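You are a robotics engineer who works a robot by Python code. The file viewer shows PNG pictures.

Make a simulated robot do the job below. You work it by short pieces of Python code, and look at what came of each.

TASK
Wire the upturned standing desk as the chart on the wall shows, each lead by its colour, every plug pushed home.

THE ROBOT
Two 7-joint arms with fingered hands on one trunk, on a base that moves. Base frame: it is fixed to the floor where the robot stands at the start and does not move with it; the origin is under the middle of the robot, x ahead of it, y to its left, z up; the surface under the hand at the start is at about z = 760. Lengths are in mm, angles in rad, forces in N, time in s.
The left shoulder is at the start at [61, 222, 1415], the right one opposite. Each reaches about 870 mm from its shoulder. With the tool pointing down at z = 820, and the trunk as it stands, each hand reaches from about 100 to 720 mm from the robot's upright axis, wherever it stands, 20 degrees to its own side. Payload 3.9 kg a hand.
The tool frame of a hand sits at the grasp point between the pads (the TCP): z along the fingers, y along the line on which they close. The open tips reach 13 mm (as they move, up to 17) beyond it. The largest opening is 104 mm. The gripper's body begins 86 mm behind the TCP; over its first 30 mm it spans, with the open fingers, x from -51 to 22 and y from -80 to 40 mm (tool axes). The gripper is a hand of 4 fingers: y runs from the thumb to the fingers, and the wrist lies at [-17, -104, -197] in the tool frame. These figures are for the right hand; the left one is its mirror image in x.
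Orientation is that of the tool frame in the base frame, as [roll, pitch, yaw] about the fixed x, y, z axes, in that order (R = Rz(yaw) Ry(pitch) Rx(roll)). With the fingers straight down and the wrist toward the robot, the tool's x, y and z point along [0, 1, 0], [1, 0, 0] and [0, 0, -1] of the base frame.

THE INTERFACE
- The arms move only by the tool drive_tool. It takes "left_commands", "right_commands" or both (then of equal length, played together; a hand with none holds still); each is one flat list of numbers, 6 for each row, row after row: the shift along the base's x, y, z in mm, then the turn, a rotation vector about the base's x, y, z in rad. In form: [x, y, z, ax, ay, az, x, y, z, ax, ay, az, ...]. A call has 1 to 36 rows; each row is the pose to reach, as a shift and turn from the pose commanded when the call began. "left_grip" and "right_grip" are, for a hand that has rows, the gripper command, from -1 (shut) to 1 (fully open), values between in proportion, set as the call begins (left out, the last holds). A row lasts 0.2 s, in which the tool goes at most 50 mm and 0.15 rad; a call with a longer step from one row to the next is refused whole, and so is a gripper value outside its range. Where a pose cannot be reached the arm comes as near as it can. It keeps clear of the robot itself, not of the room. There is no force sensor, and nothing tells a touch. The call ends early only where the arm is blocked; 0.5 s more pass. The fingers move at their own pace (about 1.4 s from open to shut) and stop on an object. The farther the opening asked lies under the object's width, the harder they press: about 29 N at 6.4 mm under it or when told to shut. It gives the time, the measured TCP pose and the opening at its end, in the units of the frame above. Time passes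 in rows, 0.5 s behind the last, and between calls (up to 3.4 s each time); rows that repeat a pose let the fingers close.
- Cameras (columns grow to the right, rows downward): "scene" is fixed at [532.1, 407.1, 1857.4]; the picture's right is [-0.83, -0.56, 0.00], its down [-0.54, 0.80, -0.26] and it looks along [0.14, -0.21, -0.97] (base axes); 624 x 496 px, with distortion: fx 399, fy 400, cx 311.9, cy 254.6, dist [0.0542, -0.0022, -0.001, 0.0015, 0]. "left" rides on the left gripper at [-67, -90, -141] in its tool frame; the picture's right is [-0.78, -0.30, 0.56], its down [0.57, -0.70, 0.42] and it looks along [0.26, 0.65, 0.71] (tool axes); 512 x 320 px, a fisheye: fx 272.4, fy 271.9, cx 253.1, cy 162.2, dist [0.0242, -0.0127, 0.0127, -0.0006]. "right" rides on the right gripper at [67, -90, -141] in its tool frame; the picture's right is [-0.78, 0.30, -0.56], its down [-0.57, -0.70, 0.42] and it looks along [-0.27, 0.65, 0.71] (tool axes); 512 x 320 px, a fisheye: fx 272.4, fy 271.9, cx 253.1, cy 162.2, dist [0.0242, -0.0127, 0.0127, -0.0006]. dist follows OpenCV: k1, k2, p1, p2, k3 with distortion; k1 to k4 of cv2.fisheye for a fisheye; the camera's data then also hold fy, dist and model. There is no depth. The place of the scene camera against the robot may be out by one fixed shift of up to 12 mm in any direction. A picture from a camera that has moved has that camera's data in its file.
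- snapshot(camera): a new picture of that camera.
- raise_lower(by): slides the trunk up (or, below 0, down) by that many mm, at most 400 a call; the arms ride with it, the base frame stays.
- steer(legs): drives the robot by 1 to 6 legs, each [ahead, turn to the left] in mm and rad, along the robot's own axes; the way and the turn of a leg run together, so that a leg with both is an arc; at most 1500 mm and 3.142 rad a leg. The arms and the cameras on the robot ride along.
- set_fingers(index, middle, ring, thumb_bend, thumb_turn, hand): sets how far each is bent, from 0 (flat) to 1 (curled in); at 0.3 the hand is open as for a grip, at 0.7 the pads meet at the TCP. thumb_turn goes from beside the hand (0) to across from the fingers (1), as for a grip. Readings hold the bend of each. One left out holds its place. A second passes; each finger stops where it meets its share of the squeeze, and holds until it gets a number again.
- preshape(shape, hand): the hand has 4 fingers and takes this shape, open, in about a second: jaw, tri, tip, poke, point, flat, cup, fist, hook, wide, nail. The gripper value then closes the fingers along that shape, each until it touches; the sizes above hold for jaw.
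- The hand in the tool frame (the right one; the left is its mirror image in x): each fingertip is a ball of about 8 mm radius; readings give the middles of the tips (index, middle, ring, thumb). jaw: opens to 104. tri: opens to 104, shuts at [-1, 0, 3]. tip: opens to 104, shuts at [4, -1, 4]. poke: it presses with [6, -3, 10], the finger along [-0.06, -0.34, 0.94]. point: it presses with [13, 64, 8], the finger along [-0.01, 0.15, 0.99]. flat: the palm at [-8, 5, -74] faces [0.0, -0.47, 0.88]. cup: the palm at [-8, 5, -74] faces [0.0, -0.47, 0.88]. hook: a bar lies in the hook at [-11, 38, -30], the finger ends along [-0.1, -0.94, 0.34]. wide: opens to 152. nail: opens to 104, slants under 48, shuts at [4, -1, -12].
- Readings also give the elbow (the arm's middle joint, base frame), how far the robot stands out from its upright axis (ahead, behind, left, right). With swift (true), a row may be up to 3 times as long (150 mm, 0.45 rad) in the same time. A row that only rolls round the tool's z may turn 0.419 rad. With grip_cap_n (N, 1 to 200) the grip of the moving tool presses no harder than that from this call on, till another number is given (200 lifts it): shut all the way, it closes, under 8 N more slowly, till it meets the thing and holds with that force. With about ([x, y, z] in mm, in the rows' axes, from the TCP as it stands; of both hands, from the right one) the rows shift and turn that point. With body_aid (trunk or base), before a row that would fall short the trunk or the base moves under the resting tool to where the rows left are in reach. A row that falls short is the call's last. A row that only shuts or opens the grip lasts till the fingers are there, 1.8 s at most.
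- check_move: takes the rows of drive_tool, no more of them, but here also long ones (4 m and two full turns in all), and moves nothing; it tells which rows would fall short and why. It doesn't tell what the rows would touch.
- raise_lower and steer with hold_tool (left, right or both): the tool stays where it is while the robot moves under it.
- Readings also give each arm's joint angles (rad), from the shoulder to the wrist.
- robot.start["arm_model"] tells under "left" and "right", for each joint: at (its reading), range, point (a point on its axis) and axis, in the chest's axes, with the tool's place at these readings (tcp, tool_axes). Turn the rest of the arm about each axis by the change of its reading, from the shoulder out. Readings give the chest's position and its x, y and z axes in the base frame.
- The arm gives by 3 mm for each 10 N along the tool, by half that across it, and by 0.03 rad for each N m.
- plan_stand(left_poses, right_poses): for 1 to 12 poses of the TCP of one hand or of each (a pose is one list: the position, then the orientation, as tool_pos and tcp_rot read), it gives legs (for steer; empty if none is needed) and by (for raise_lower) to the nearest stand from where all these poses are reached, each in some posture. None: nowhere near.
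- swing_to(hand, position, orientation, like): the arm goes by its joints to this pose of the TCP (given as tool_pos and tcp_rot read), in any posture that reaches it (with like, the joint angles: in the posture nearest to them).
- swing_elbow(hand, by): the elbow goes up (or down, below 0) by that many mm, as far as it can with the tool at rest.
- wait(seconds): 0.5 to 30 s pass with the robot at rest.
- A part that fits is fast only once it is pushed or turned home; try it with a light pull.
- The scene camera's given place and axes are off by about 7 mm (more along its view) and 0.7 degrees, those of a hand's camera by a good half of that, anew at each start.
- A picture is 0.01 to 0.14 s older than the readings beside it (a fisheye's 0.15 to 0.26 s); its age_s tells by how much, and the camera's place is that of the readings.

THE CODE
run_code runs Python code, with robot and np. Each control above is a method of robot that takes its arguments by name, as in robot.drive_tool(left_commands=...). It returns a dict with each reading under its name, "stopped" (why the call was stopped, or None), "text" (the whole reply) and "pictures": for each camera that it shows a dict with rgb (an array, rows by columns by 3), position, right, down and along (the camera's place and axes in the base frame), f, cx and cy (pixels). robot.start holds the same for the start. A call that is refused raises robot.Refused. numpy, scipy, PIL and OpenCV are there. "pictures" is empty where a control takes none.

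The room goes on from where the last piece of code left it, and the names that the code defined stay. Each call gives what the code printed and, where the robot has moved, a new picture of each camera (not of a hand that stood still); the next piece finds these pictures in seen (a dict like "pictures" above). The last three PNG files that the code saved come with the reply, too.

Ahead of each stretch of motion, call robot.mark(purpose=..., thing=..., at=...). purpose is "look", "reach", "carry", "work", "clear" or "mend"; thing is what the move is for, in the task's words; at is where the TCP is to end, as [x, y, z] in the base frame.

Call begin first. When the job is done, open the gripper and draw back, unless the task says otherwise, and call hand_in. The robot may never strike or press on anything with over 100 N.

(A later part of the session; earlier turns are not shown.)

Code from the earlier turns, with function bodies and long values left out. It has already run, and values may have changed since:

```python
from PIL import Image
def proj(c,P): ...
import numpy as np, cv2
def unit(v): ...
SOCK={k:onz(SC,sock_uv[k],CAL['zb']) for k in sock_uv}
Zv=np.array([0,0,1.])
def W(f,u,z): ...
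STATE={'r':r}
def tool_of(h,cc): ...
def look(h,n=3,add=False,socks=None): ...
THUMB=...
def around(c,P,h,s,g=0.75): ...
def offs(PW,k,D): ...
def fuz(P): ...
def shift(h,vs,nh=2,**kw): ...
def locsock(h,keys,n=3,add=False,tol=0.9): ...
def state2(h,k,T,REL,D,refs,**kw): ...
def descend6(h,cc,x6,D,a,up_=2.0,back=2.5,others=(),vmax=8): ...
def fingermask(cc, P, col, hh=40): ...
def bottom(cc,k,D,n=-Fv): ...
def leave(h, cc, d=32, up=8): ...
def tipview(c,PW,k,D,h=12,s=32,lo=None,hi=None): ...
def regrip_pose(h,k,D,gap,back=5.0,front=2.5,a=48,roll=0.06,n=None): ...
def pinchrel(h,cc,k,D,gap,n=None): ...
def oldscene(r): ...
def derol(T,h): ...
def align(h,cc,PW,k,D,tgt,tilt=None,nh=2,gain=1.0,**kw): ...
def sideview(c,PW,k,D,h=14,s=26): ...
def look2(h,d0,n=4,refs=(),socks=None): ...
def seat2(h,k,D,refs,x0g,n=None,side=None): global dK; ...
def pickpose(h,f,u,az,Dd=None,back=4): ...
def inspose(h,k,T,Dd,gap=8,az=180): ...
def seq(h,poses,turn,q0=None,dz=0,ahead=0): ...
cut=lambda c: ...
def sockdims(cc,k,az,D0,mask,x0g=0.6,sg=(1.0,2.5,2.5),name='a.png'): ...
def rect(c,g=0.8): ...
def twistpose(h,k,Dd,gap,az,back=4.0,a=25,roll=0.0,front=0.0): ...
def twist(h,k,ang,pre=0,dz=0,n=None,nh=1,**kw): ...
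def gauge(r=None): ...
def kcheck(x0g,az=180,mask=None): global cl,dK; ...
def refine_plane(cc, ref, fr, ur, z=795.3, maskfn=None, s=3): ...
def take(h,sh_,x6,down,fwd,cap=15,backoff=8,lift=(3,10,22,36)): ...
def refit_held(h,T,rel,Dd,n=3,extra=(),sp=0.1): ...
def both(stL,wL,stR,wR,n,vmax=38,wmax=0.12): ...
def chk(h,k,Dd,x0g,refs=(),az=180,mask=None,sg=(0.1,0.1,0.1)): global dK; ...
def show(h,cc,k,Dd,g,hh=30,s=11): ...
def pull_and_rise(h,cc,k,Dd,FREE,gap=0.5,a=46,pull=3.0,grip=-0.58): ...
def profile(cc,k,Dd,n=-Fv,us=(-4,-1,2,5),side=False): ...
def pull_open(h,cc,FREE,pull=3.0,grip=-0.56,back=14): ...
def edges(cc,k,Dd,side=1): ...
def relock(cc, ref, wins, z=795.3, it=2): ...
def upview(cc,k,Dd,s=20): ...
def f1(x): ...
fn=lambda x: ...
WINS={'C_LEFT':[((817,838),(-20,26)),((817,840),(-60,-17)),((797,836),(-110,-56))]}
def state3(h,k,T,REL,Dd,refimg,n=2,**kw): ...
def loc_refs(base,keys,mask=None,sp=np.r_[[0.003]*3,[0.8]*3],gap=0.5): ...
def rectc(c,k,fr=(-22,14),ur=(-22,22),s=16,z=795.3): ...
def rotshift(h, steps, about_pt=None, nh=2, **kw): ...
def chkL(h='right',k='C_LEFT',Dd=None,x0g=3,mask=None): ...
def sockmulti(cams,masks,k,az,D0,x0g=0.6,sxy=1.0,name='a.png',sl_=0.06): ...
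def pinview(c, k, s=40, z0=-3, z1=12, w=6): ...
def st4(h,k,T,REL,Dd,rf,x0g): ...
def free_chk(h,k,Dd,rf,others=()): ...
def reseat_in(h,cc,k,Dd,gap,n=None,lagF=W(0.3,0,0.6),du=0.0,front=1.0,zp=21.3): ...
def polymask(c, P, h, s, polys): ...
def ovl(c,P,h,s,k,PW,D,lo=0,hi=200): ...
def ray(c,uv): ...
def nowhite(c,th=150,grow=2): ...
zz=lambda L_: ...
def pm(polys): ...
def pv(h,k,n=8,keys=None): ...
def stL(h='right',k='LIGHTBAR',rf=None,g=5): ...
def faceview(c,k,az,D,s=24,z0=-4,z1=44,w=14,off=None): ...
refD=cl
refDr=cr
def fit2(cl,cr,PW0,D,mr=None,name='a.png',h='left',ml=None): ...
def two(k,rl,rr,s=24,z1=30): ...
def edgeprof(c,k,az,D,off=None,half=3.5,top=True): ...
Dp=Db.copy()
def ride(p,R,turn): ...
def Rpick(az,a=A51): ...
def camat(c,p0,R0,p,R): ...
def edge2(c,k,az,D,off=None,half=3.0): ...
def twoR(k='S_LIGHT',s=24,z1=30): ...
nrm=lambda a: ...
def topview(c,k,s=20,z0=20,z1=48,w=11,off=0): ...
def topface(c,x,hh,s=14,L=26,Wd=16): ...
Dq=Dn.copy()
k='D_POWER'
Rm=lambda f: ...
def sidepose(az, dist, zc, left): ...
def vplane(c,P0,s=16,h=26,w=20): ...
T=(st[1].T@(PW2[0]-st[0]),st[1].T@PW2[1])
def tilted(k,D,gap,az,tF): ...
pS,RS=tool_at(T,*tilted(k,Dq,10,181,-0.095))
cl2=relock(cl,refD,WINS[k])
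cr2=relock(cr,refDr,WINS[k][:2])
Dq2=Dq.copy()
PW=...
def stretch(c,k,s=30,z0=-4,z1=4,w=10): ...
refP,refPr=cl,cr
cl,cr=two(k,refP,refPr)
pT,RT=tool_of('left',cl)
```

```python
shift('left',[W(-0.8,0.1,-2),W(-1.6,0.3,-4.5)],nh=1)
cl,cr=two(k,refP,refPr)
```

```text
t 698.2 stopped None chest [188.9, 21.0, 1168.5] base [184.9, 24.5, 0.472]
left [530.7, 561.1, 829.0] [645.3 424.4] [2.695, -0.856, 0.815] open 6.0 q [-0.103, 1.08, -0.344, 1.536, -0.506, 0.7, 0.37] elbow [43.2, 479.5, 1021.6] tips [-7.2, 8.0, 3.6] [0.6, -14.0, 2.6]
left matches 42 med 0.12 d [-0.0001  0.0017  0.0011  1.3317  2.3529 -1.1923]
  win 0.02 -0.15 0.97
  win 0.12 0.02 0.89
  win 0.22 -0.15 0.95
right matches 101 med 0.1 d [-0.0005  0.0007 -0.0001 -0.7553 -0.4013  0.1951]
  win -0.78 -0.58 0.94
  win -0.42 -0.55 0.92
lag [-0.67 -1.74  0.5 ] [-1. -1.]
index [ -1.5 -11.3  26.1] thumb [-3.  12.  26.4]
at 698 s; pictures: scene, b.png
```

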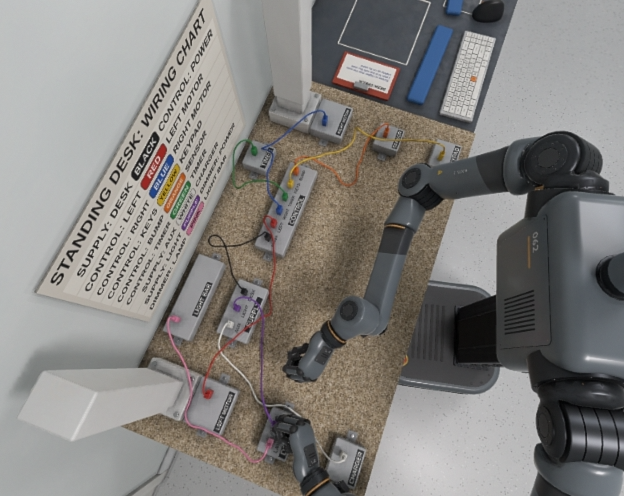

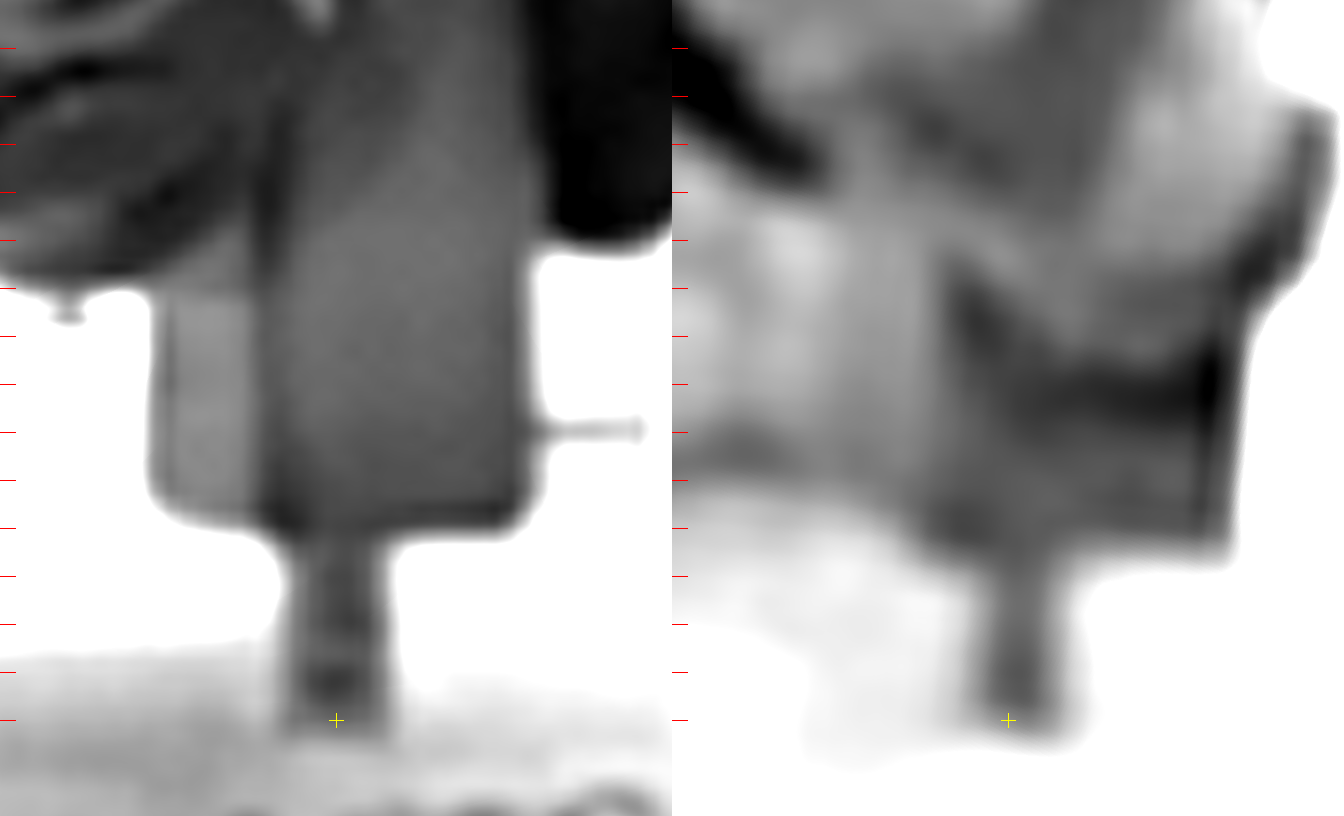

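```python
shift('left',[W(-0.8,0.7,-2),W(-1.2,1.4,-4.5)],nh=1)
cl,cr=two(k,refP,refPr)
```

```text
t 698.9 stopped None chest [188.2, 21.2, 1169.2] base [184.9, 24.5, 0.472]
left [529.7, 562.1, 825.1] [644.5 425.6] [2.692, -0.856, 0.816] open 4.7 q [-0.105, 1.073, -0.344, 1.525, -0.503, 0.71, 0.36] elbow [39.1, 477.6, 1018.9] tips [-6.9, 9.1, 4.9] [2.5, -13.3, 3.5]
left matches 43 med 0.13 d [ 0.0005  0.0022  0.0003 -0.0951  1.844  -0.8716]
  win -0.12 -0.15 0.97
  win -0.38 -0.12 0.88
  win 0.15 -0.15 0.93
right matches 93 med 0.09 d [-0.0001  0.0006  0.0011 -0.4461  0.6053  0.6346]
  win 1.48 0.15 0.79
  win 0.15 0.22 0.97
lag [-0.02 -2.91  3.3 ] [-3. -9.]
index [ -0.6 -12.   24.3] thumb [-1.6 12.3 25.8]
at 699 s; pictures: scene, b.png
```

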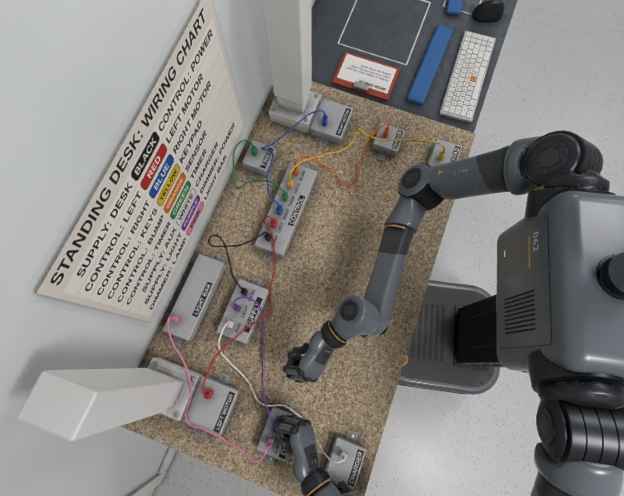

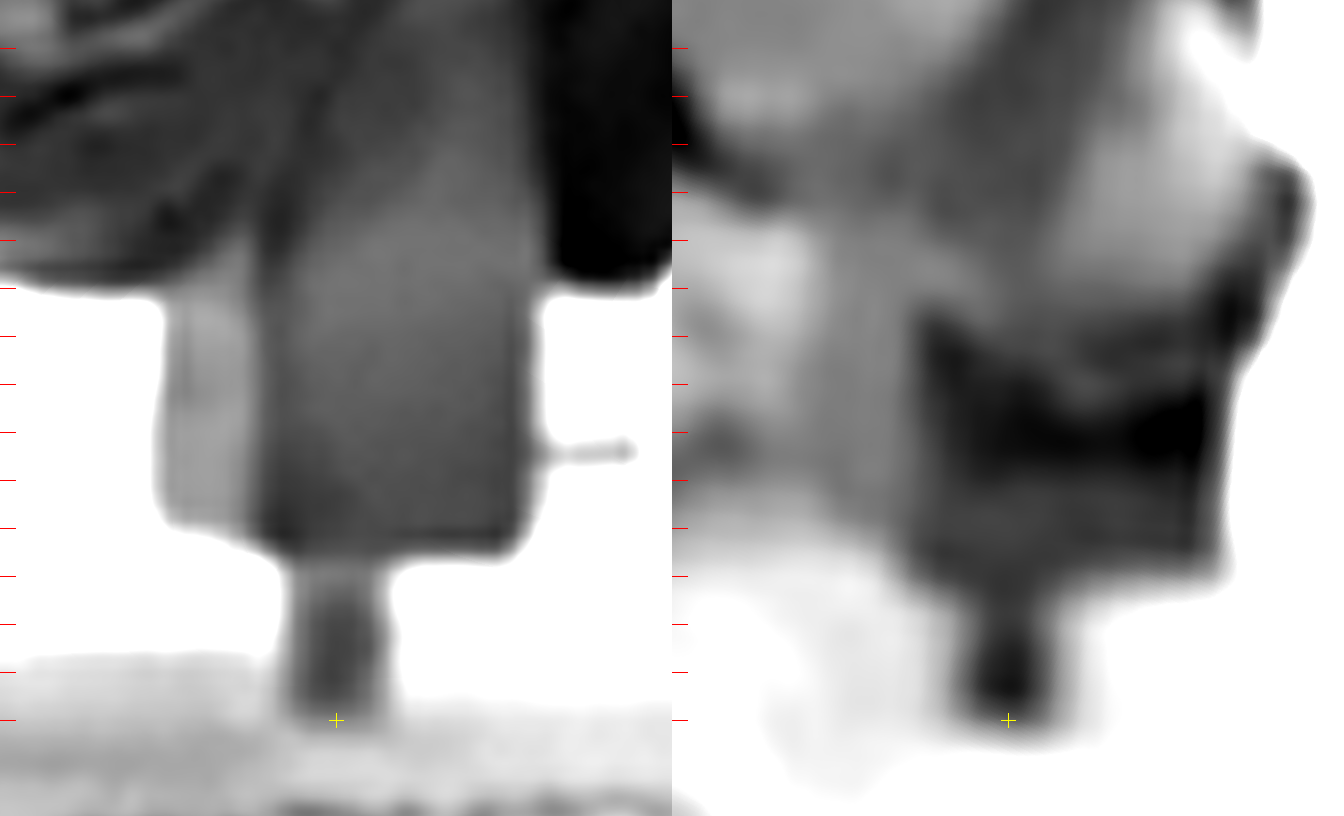

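```python
shift('left',[W(-1.0,1.0,-1),W(-1.2,1.8,-3.5)],nh=1)
cl,cr=two(k,refP,refPr)
```

```text
t 699.7 stopped None chest [188.0, 20.8, 1169.2] base [184.9, 24.5, 0.472]
left [529.0, 563.5, 823.9] [644.2 427.1] [2.69, -0.86, 0.824] open 4.8 q [-0.11, 1.07, -0.339, 1.522, -0.503, 0.71, 0.353] elbow [38.0, 474.3, 1018.5] tips [-6.9, 9.1, 4.9] [0.6, -12.1, 3.1]
left matches 42 med 0.12 d [ 0.0006  0.0027  0.0002  0.9378  1.0968 -1.9642]
  win -0.08 -0.12 0.95
  win -0.12 -0.05 0.8
  win 0.28 -0.15 0.94
right matches 95 med 0.11 d [-0.0014  0.      0.0009 -0.3488 -0.1933  0.7895]
  win 3.12 -0.15 0.49
  win 0.18 0.25 0.74
lag [-0.84 -2.33  4.56] [ -4. -13.]
index [-2.5 -9.6 22. ] thumb [-4.8 12.9 22.7]
at 700 s; pictures: scene, b.png
```

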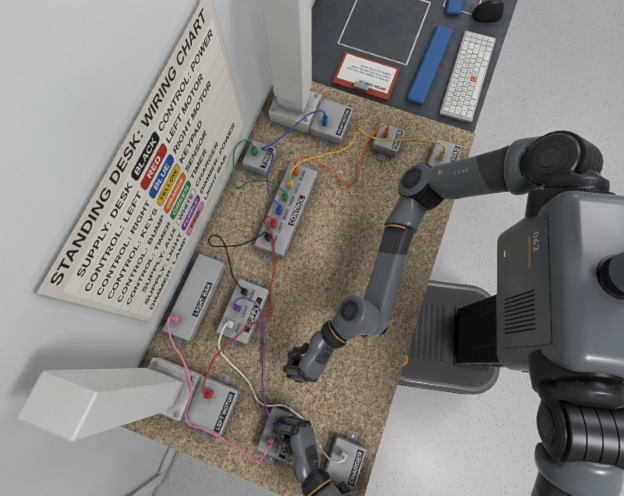

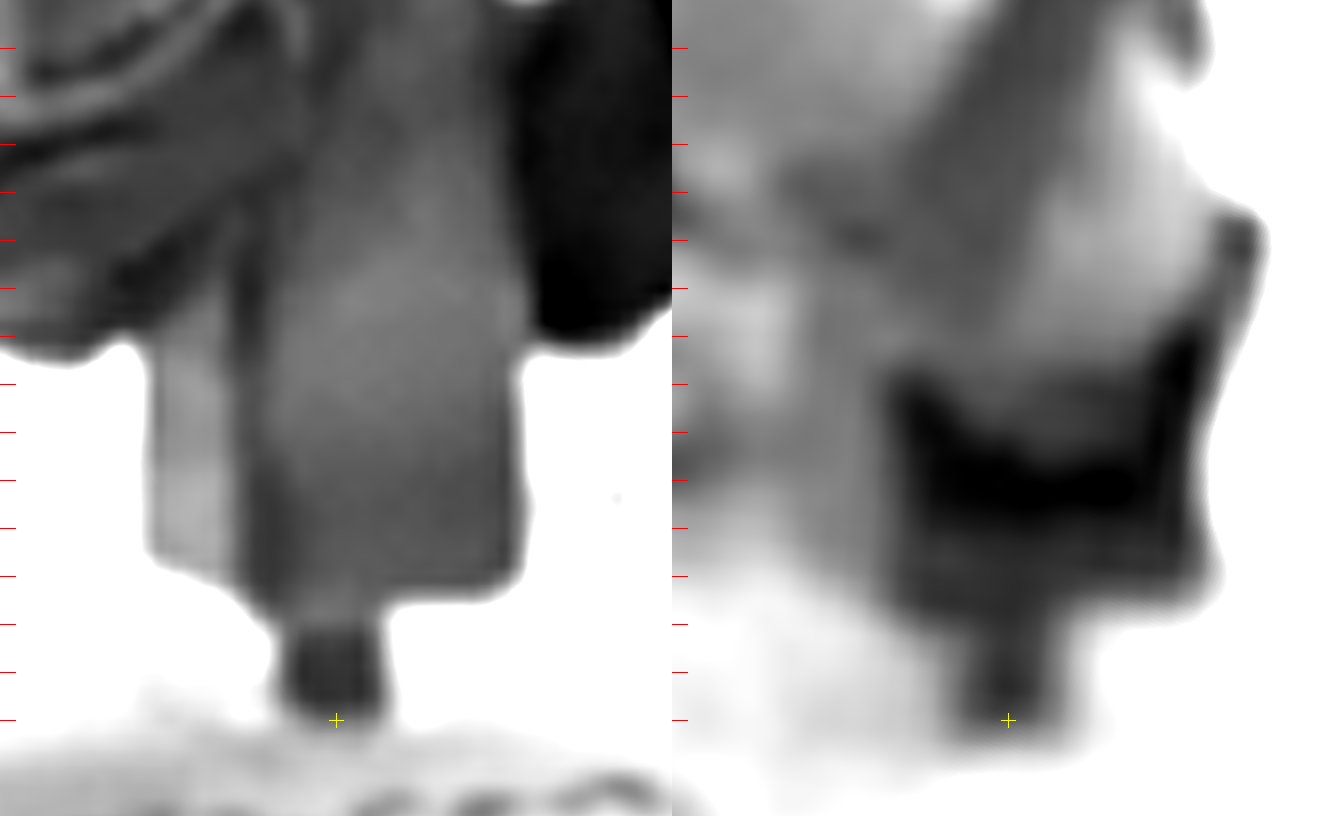

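```python
shift('left',[W(0.8,0,-1.5),W(1.4,0.4,-4.0)],nh=1)
cl,cr=two(k,refP,refPr)
```

```text
t 700.7 stopped None chest [187.2, 19.8, 1167.5] base [184.9, 24.5, 0.472]
left [529.4, 563.5, 818.3] [644.6 427. ] [2.693, -0.862, 0.822] open 4.8 q [-0.099, 1.058, -0.349, 1.508, -0.504, 0.71, 0.344] elbow [44.0, 472.3, 1015.2] tips [-6.9, 9.1, 4.9] [2.2, -11.8, 1.9]
left matches 38 med 0.13 d [-0.0006  0.0027 -0.0005  0.9054  1.9534 -2.1619]
  win 0.45 -0.08 0.95
  win 0.05 -0.15 0.77
  win 0.25 -0.12 0.91
right matches 101 med 0.09 d [-0.0008 -0.0008 -0.0006 -0.2262 -0.4408  0.6894]
  win 0.65 -0.18 0.94
  win 0.05 -0.08 0.99
lag [-0.88 -2.92  3.  ] [ -8. -15.]
index [-1.1 -9.7 16.4] thumb [-3.4 13.  19.2]
at 701 s; pictures: scene, left, b.png
```

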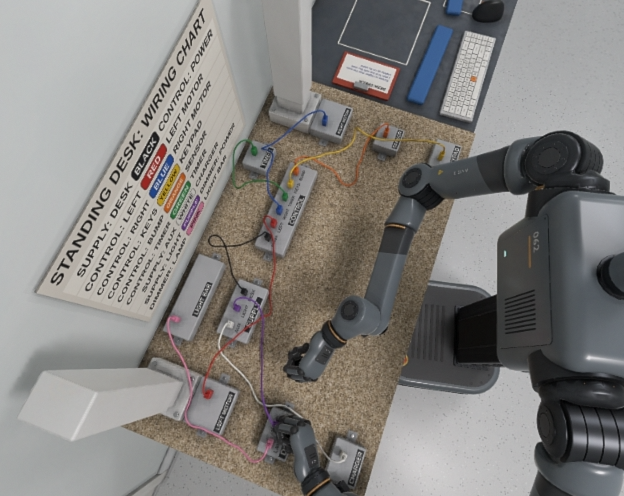

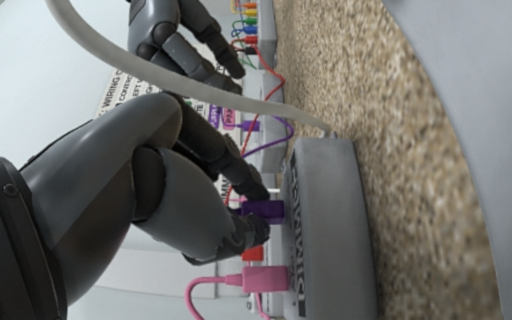

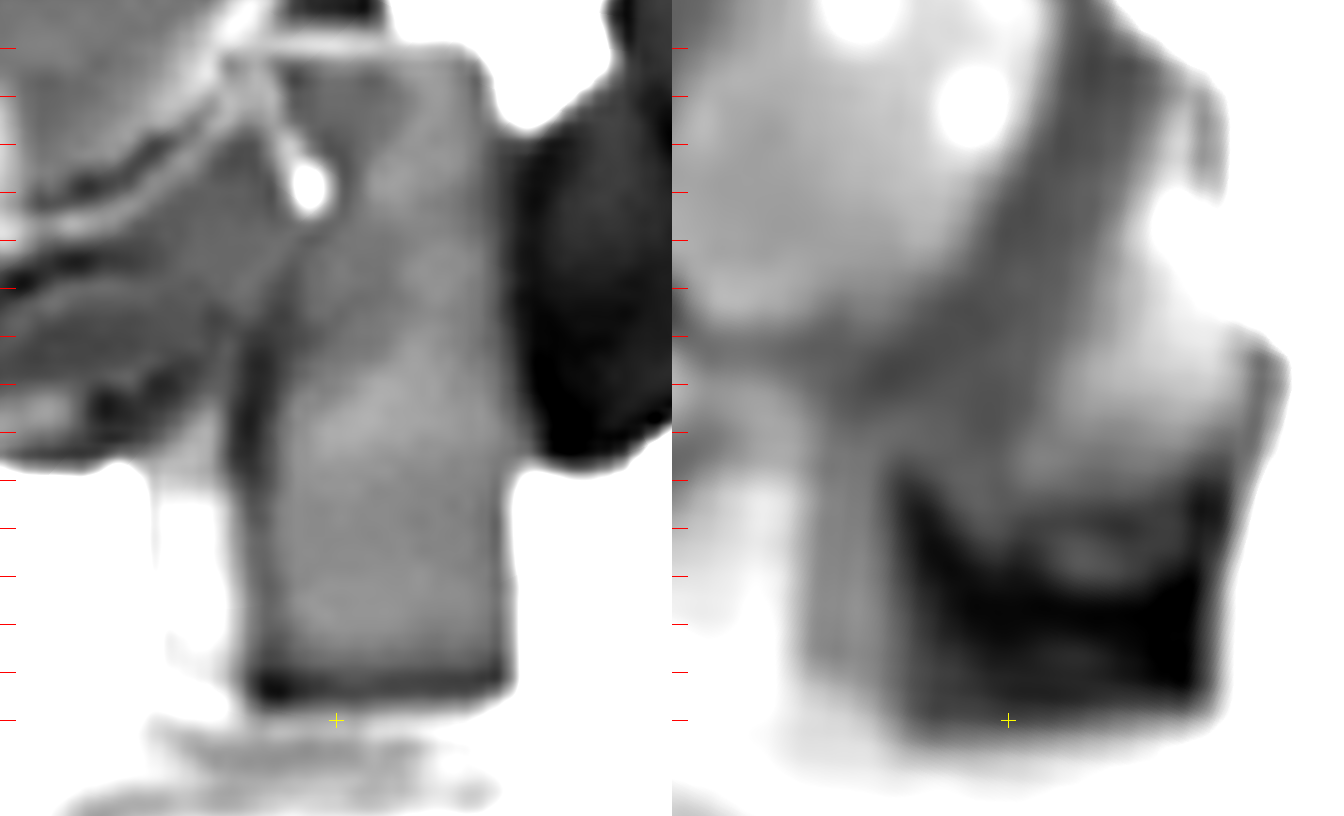

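```python
shift('left',[W(0.1,-0.4,-1.8),W(0.3,-0.2,-4.0)],nh=1)
cl,cr=two(k,refP,refPr)
Dpn=Dp.copy();Dpn[1],Dpn[2]=13.1,15.6
im1,e1,el1=edge2(cl,k,186,Dpn);im2,e2,el2=edge2(cl,'D_LAMP',180,Dp);print('purple',e1,el1,'pink',e2,el2)
Image.fromarray(np.hstack([around(cl,SOCK[k]+W(0,20,12),50,9),around(cr,SOCK[k]+Zv*12,50,9)])).save('c.png')
```

```text
t 701.7 stopped None chest [186.7, 19.4, 1167.6] base [184.9, 24.5, 0.472]
left [529.1, 562.4, 817.9] [644. 426.] [2.691, -0.863, 0.821] open 4.8 q [-0.099, 1.052, -0.351, 1.503, -0.504, 0.714, 0.337] elbow [43.2, 473.5, 1017.1] tips [-7.8, 8.8, 4.2] [0.8, -12.0, 1.8]
left matches 37 med 0.13 d [-0.0018  0.0024  0.0014  1.4301  2.2717 -2.4228]
  win 0.52 0.05 0.95
  win 0.48 -0.32 0.71
  win 1.08 0.08 0.89
right matches 100 med 0.1 d [-0.0012  0.0003 -0.0002 -0.1094 -0.5064  0.4156]
  win -3.12 -0.78 0.47
  win 0.18 0.38 0.79
lag [-1.81 -2.92  6.18] [-13. -20.]
index [ -2.9 -10.   15.2] thumb [-4.9 12.5 17.3]
purple 0.5 0.15 pink 0.92 0.16
at 702 s; pictures: scene, b.png, c.png
```

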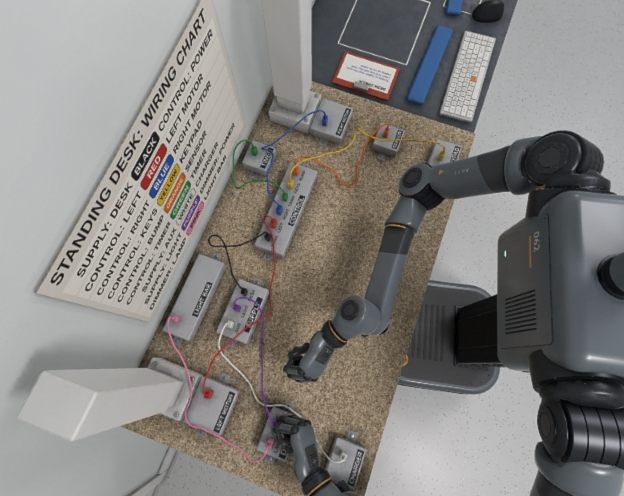

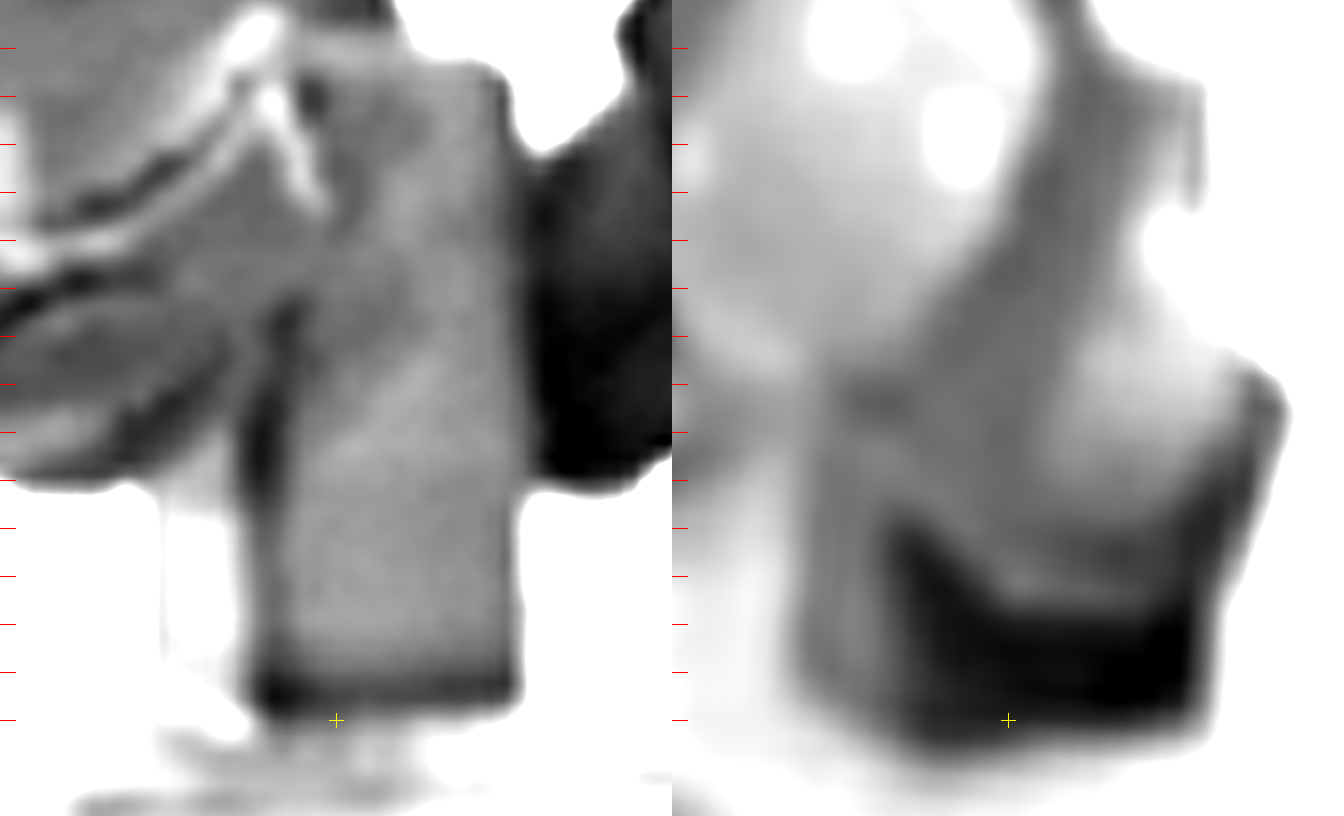

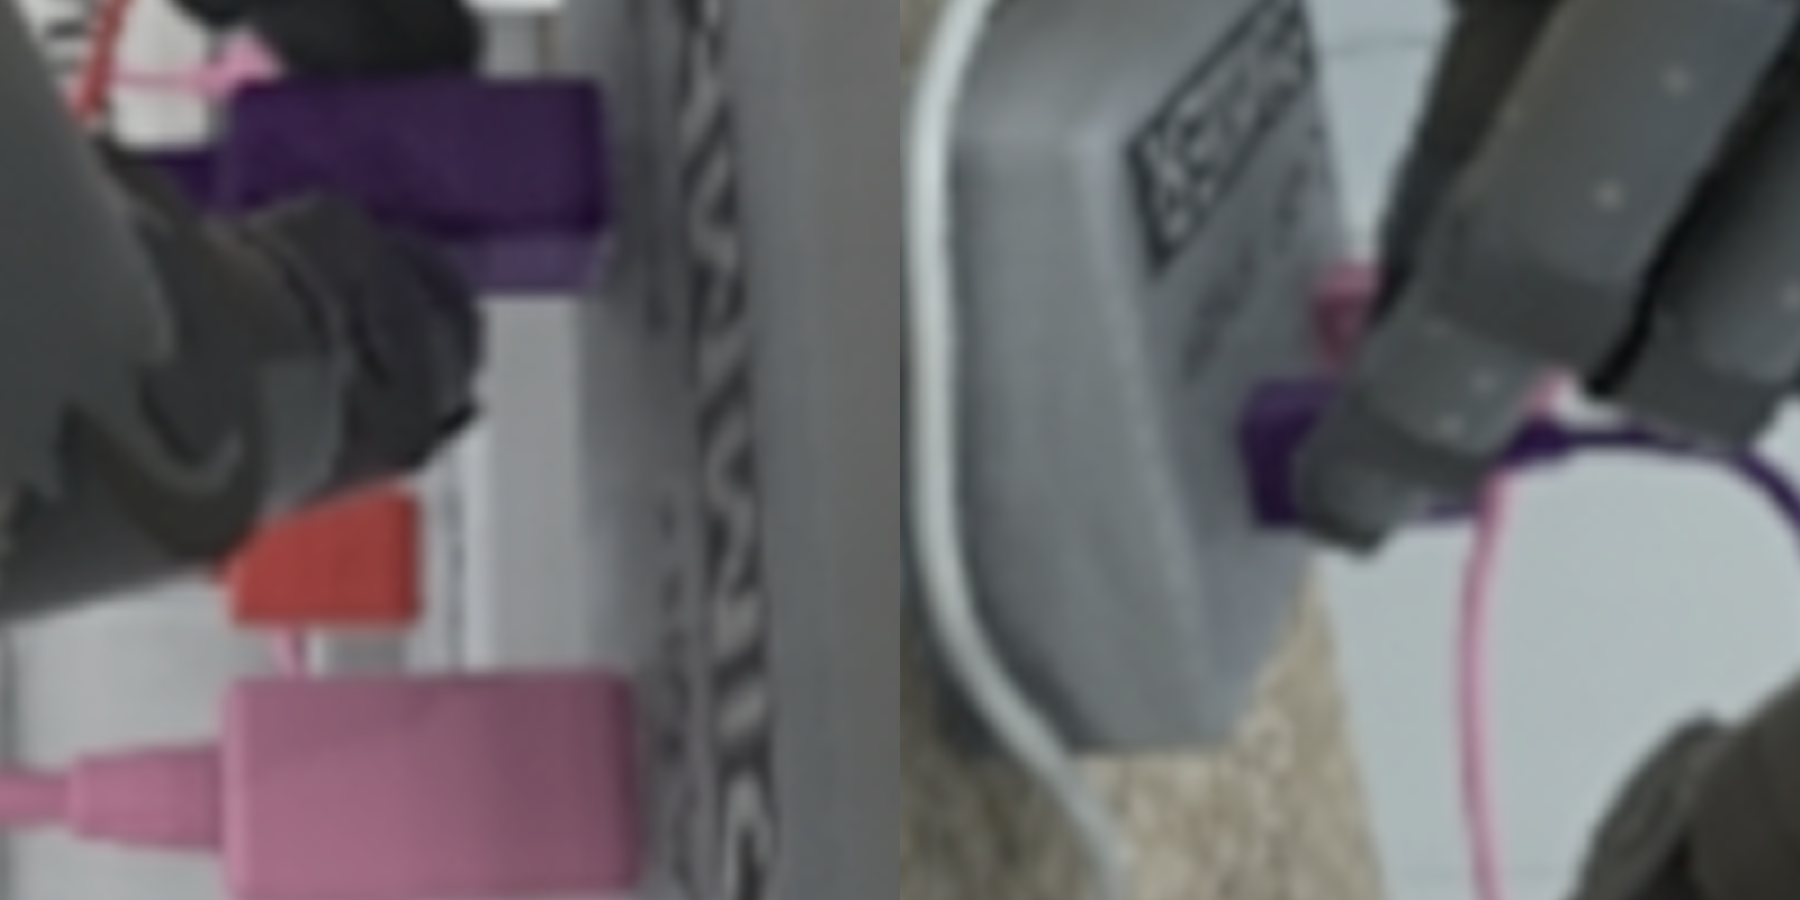

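```python
print(np.round(fuz(cl['position']),1))
cl=relock(look('left',12),refP,WINS[k])
a1=faceview(cl,k,186,Dpn,s=22,z1=34,z0=-5)[0];a2=faceview(cl,'D_LAMP',180,Dp,s=22,z1=34,z0=-5)[0]
Image.fromarray(np.hstack([a2,a1])).save('b.png')
x=sockdims(cl,k,186,Dpn,THUMB['left'],name='a.png')
x=sockdims(cl,'D_LAMP',180,Dp,None,name=None)
```

```text
[475.9 486.  823. ]
left matches 37 med 0.13 d [-0.0017  0.0026  0.0011  1.4253  2.3098 -2.411 ]
  win 0.42 0.05 0.95
  win 0.45 -0.22 0.71
  win 0.85 0.12 0.89
gap 0.55 rest [ 0.098  0.197 -0.022 -0.004 -0.028] dims [27.6 12.7 13.7] sd [0.16 0.18 0.11 0.01 0.01 0.04 0.18 0.35 0.87] rms 6.4
gap 1.83 rest [ 0.036  0.187  0.071  0.019 -0.021] dims [25.5 15.2 15. ] sd [0.14 0.19 0.06 0.01 0.   0.02 0.18 0.18 0.89] rms 12.5
at 702 s; pictures: b.png, a.png
```

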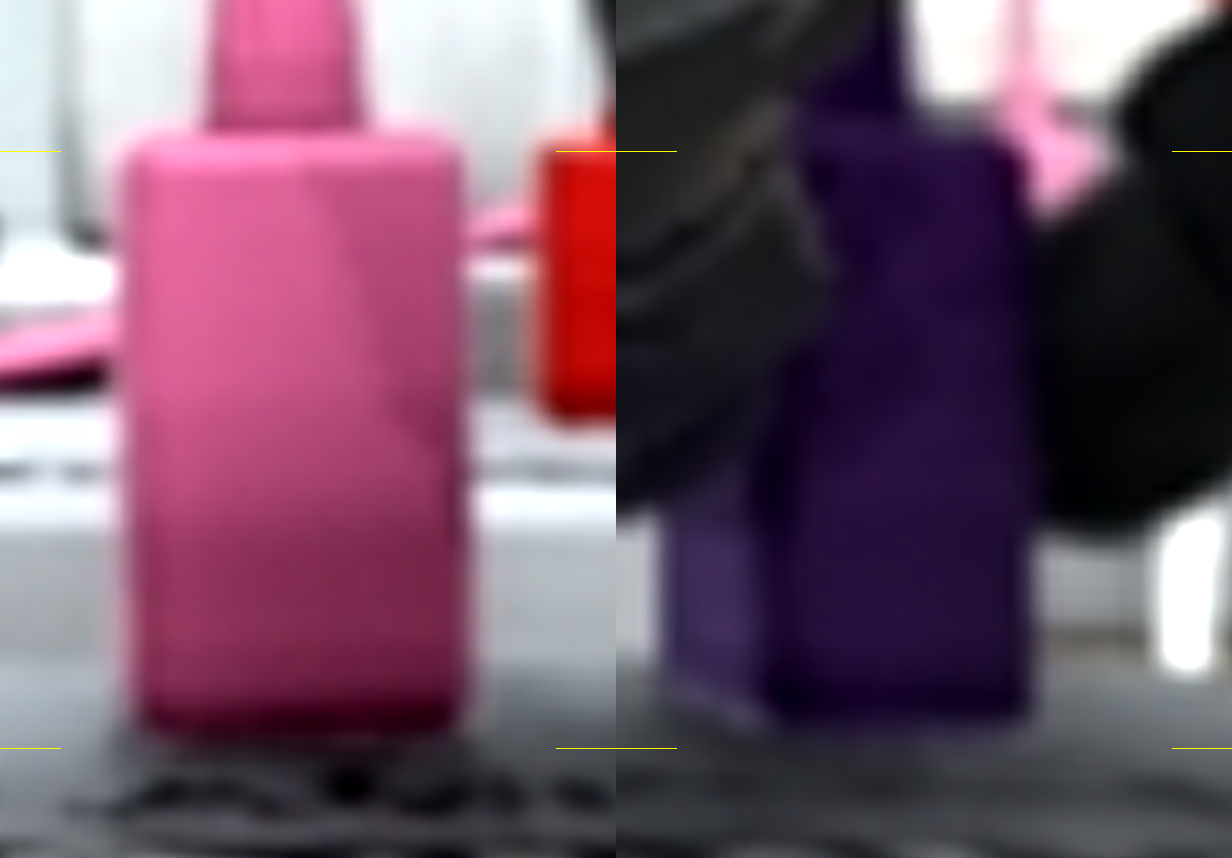

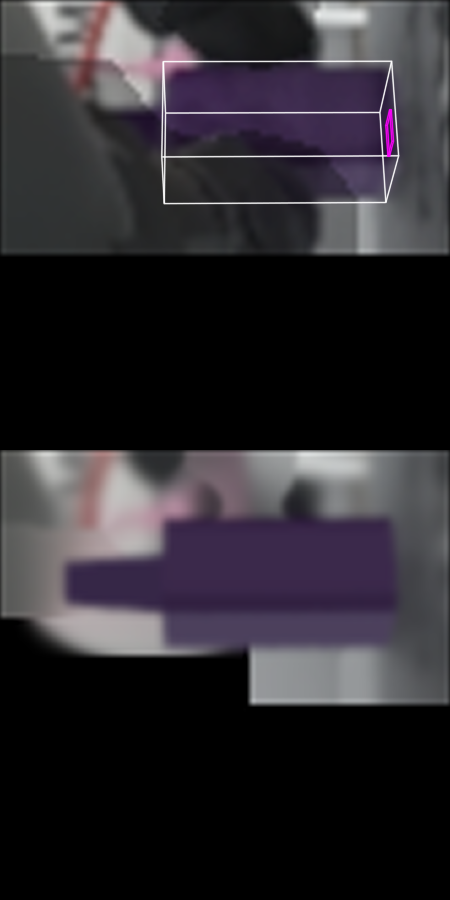

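```python
c_before=cl
shift('left',[W(0.8,-0.7,-0.6),W(1.5,-0.6,-2.0)],nh=1)
cl,cr=two(k,refP,refPr)
cl=relock(look('left',12),refP,WINS[k])
a1=faceview(cl,k,186,Dpn,s=22,z1=34,z0=-5)[0];a0=faceview(c_before,k,186,Dpn,s=22,z1=34,z0=-5)[0];a2=faceview(cl,'D_LAMP',180,Dp,s=22,z1=34,z0=-5)[0]
Image.fromarray(np.hstack([a2,a1,a0])).save('c.png')
print(edge2(cl,k,186,Dpn)[1:],edge2(cl,'D_LAMP',180,Dp)[1:])
x=sockdims(cl,k,186,Dpn,THUMB['left'],name=None)
```

```text
t 702.4 stopped None chest [187.1, 19.3, 1168.8] base [184.8, 24.5, 0.472]
left [528.6, 561.8, 815.8] [643.4 425.5] [2.693, -0.866, 0.82] open 4.8 q [-0.094, 1.049, -0.354, 1.496, -0.504, 0.714, 0.335] elbow [41.2, 476.6, 1014.3] tips [-7.8, 8.8, 4.2] [1.9, -11.4, 1.4]
left matches 36 med 0.14 d [-0.0013  0.0019  0.0014 -1.042   2.3512 -1.4219]
  win 0.75 -0.15 0.95
  win 0.62 -0.55 0.72
  win 0.82 -0.22 0.89
right matches 106 med 0.11 d [-0.0019 -0.     -0.0007 -0.6012 -0.3636  0.2611]
  win -2.08 -0.48 0.75
  win -0.45 -0.42 0.72
lag [-2.77 -2.27  7.67] [-17. -21.]
index [-2.3 -9.9 14.7] thumb [-4.  12.3 18.1]
left matches 36 med 0.16 d [-0.0013  0.0019  0.0013 -1.0357  2.3618 -1.4119]
  win 0.62 -0.15 0.95
  win 0.55 -0.52 0.73
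  win 0.78 -0.22 0.89
(0.5, 0.15) (0.92, 0.16)
gap 0.59 rest [ 0.164  0.273 -0.016 -0.001 -0.044] dims [27.7 12.9 13. ] sd [0.17 0.19 0.11 0.01 0.01 0.05 0.19 0.34 0.87] rms 6.5
at 702 s; pictures: scene, b.png, c.png
```

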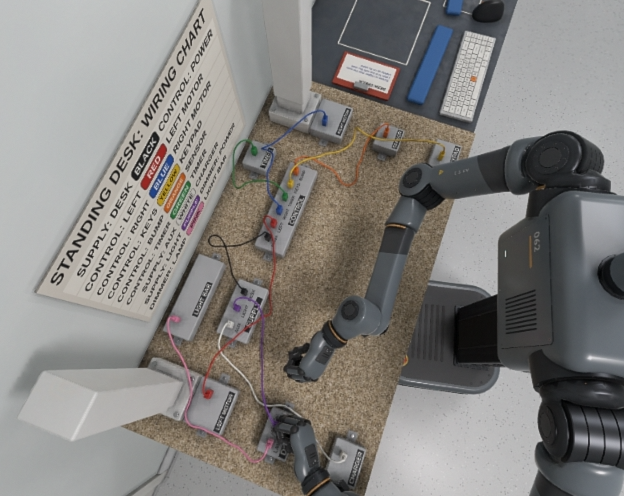

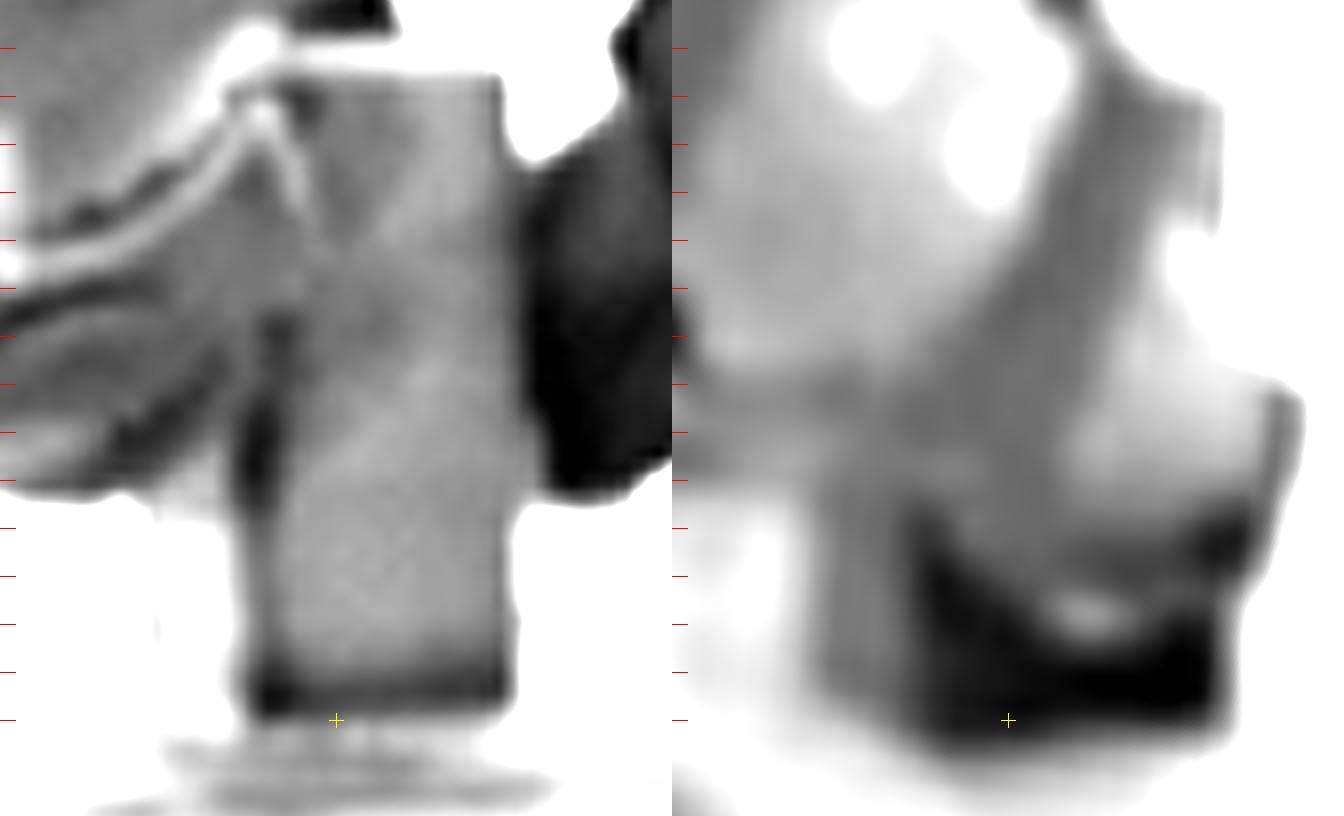

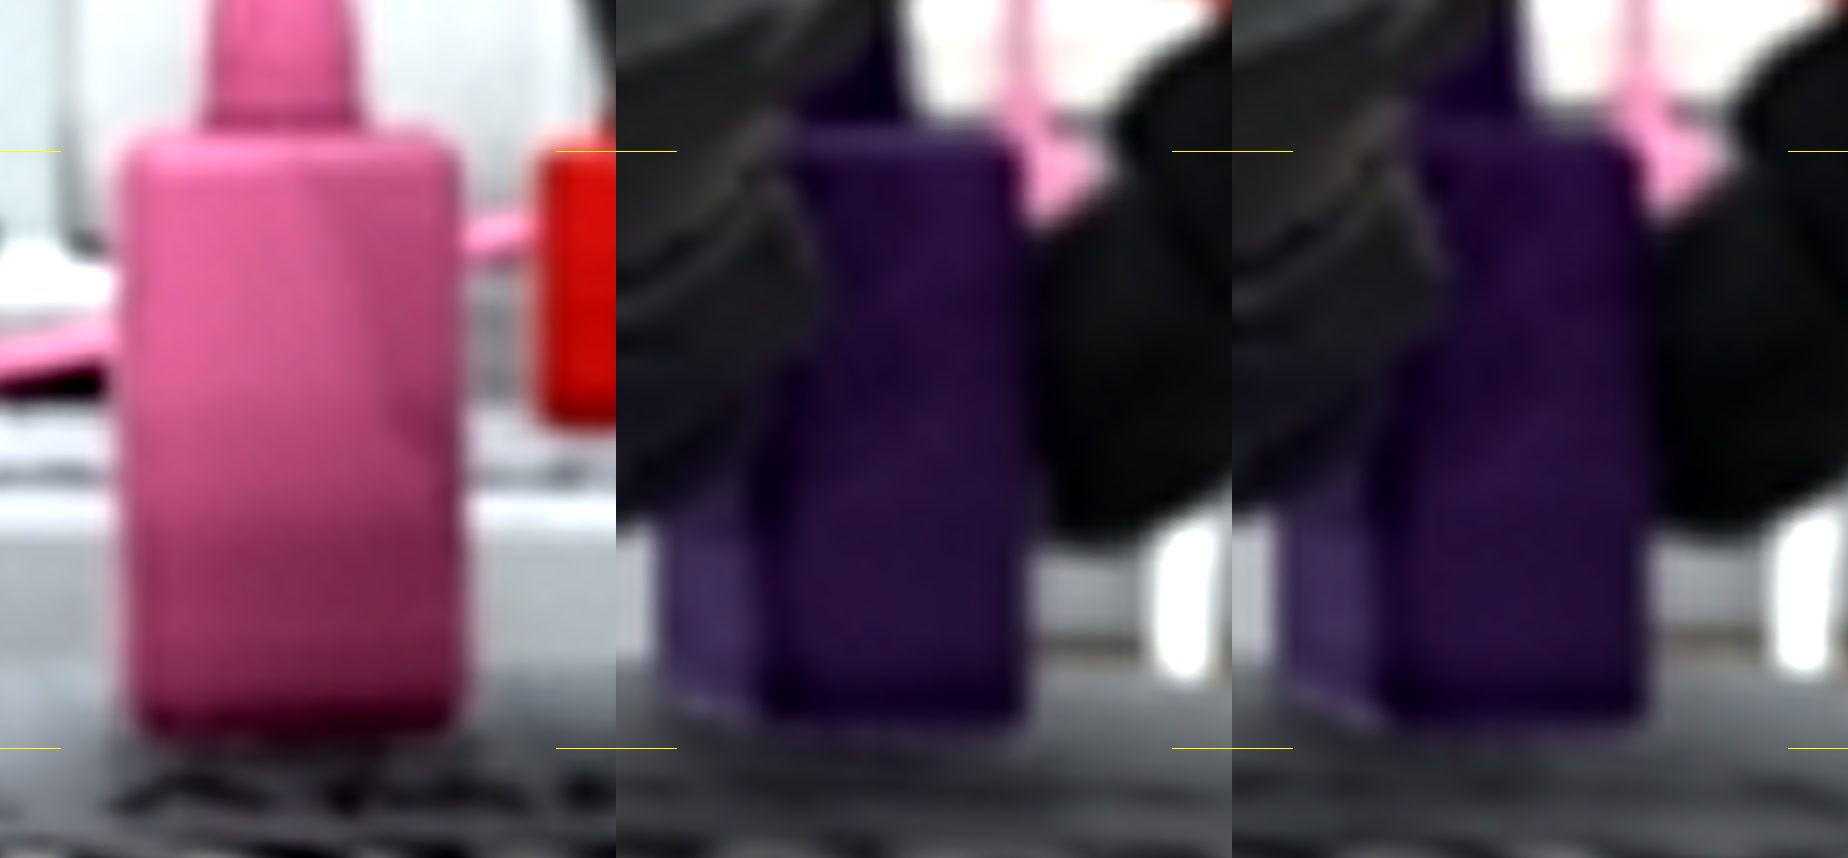

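```python
p2,R2=tool_of('left',cl);e=p2-STATE['cmd'][0]-W(-1.5,-0.9,-0.3)
shift('left',[e*0.55,e,e+Zv*2.8],nh=1);print('pull gauge',gauge())
cl=relock(look('left',8),refP,WINS[k])
a1=faceview(cl,k,186,Dpn,s=22,z1=34,z0=-5)[0];a2=faceview(cl,'D_LAMP',180,Dp,s=22,z1=34,z0=-5)[0]
Image.fromarray(np.hstack([a2,a1])).save('c.png')
print(edge2(cl,k,186,Dpn)[1:],edge2(cl,'D_LAMP',180,Dp)[1:])
x=sockdims(cl,k,186,Dpn,THUMB['left'],name=None)
```

```text
t 703.7 stopped None chest [188.5, 21.5, 1168.0] base [184.9, 24.6, 0.472]
left [529.1, 562.7, 818.8] [644.1 426.3] [2.697, -0.863, 0.816] open 5.4 q [-0.106, 1.061, -0.346, 1.515, -0.506, 0.707, 0.342] elbow [40.9, 473.6, 1018.9] tips [-6.8, 9.1, 4.6] [0.5, -13.8, 2.8]
pull gauge [1. 0.]
left matches 37 med 0.12 d [-0.0017  0.0032 -0.0003  1.6939  2.2901 -1.3517]
  win 0.25 -0.12 0.95
  win 0.18 -0.12 0.75
  win 0.88 -0.15 0.9
(0.5, 0.16) (0.83, 0.17)
gap 0.78 rest [0.027 0.263 0.004 0.028 0.036] dims [27.  12.4 15.6] sd [0.17 0.19 0.11 0.01 0.01 0.04 0.22 0.28 1.09] rms 5.7
at 704 s; pictures: scene, c.png
```

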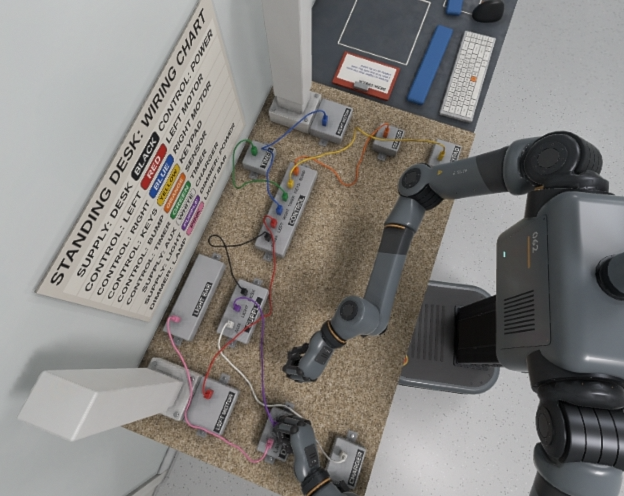

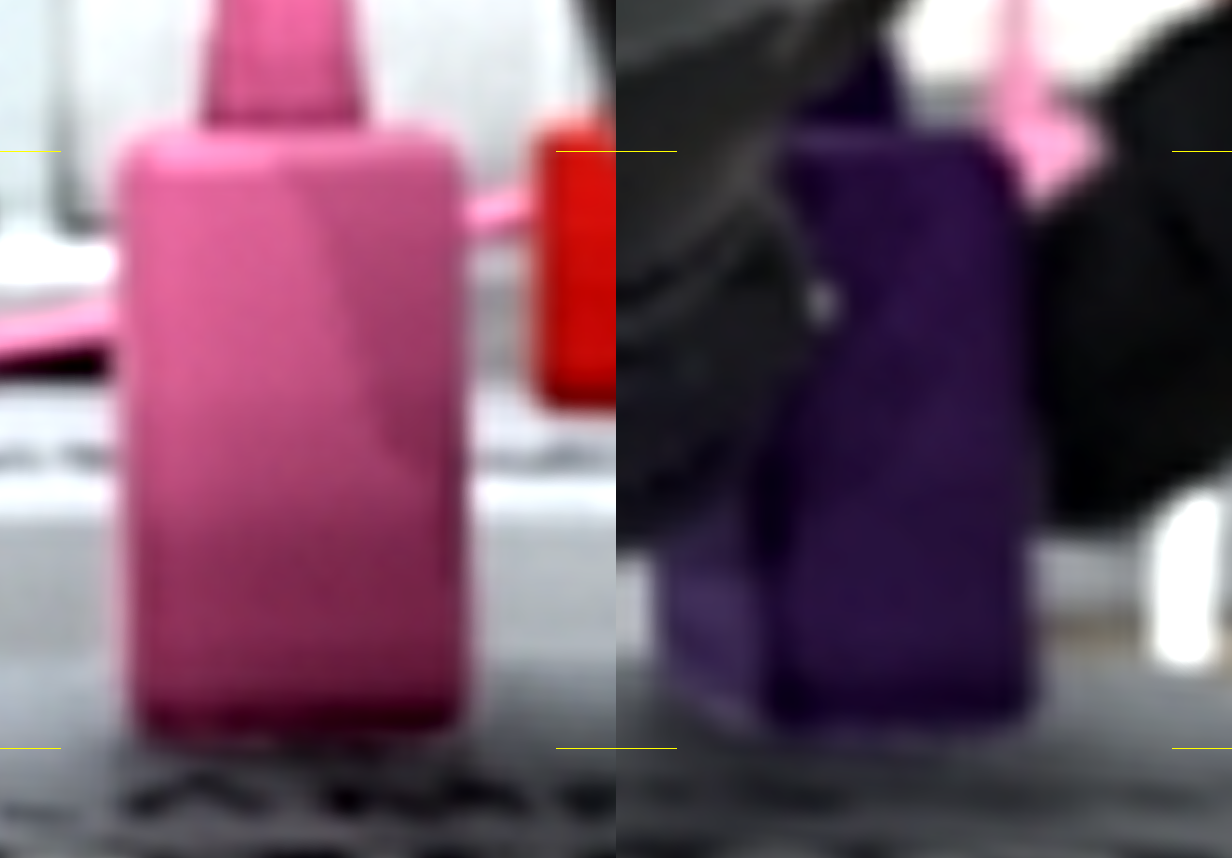

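```python
shift('left',[Zv*3.0],nh=1);print('pull gauge',gauge())
cl=relock(look('left',8),refP,WINS[k])
a1=faceview(cl,k,186,Dpn,s=22,z1=34,z0=-5)[0];a2=faceview(cl,'D_LAMP',180,Dp,s=22,z1=34,z0=-5)[0]
Image.fromarray(np.hstack([a2,a1])).save('c.png')
print(edge2(cl,k,186,Dpn)[1:],edge2(cl,'D_LAMP',180,Dp)[1:])
x=sockdims(cl,k,186,Dpn,THUMB['left'],name=None)
```

```text
t 704.6 stopped None chest [188.7, 22.5, 1168.3] base [184.9, 24.5, 0.472]
left [530.4, 563.8, 819.3] [645.6 427.1] [2.697, -0.858, 0.816] open 5.0 q [-0.108, 1.065, -0.346, 1.518, -0.504, 0.705, 0.347] elbow [40.3, 476.4, 1016.3] tips [-6.8, 8.4, 3.8] [0.5, -13.8, 2.8]
pull gauge [7. 4.]
left matches 38 med 0.12 d [-0.0007  0.0025  0.0001  1.2302  1.6038 -2.0268]
  win -0.42 -0.12 0.95
  win -0.08 0.15 0.77
  win 0.05 -0.18 0.9
(0.58, 0.17) (0.75, 0.17)
gap 0.74 rest [ 0.105  0.355 -0.014  0.054 -0.006] dims [26.9 12.7 14.9] sd [0.16 0.19 0.1  0.01 0.01 0.04 0.2  0.28 0.96] rms 5.2
at 705 s; pictures: scene, c.png
```

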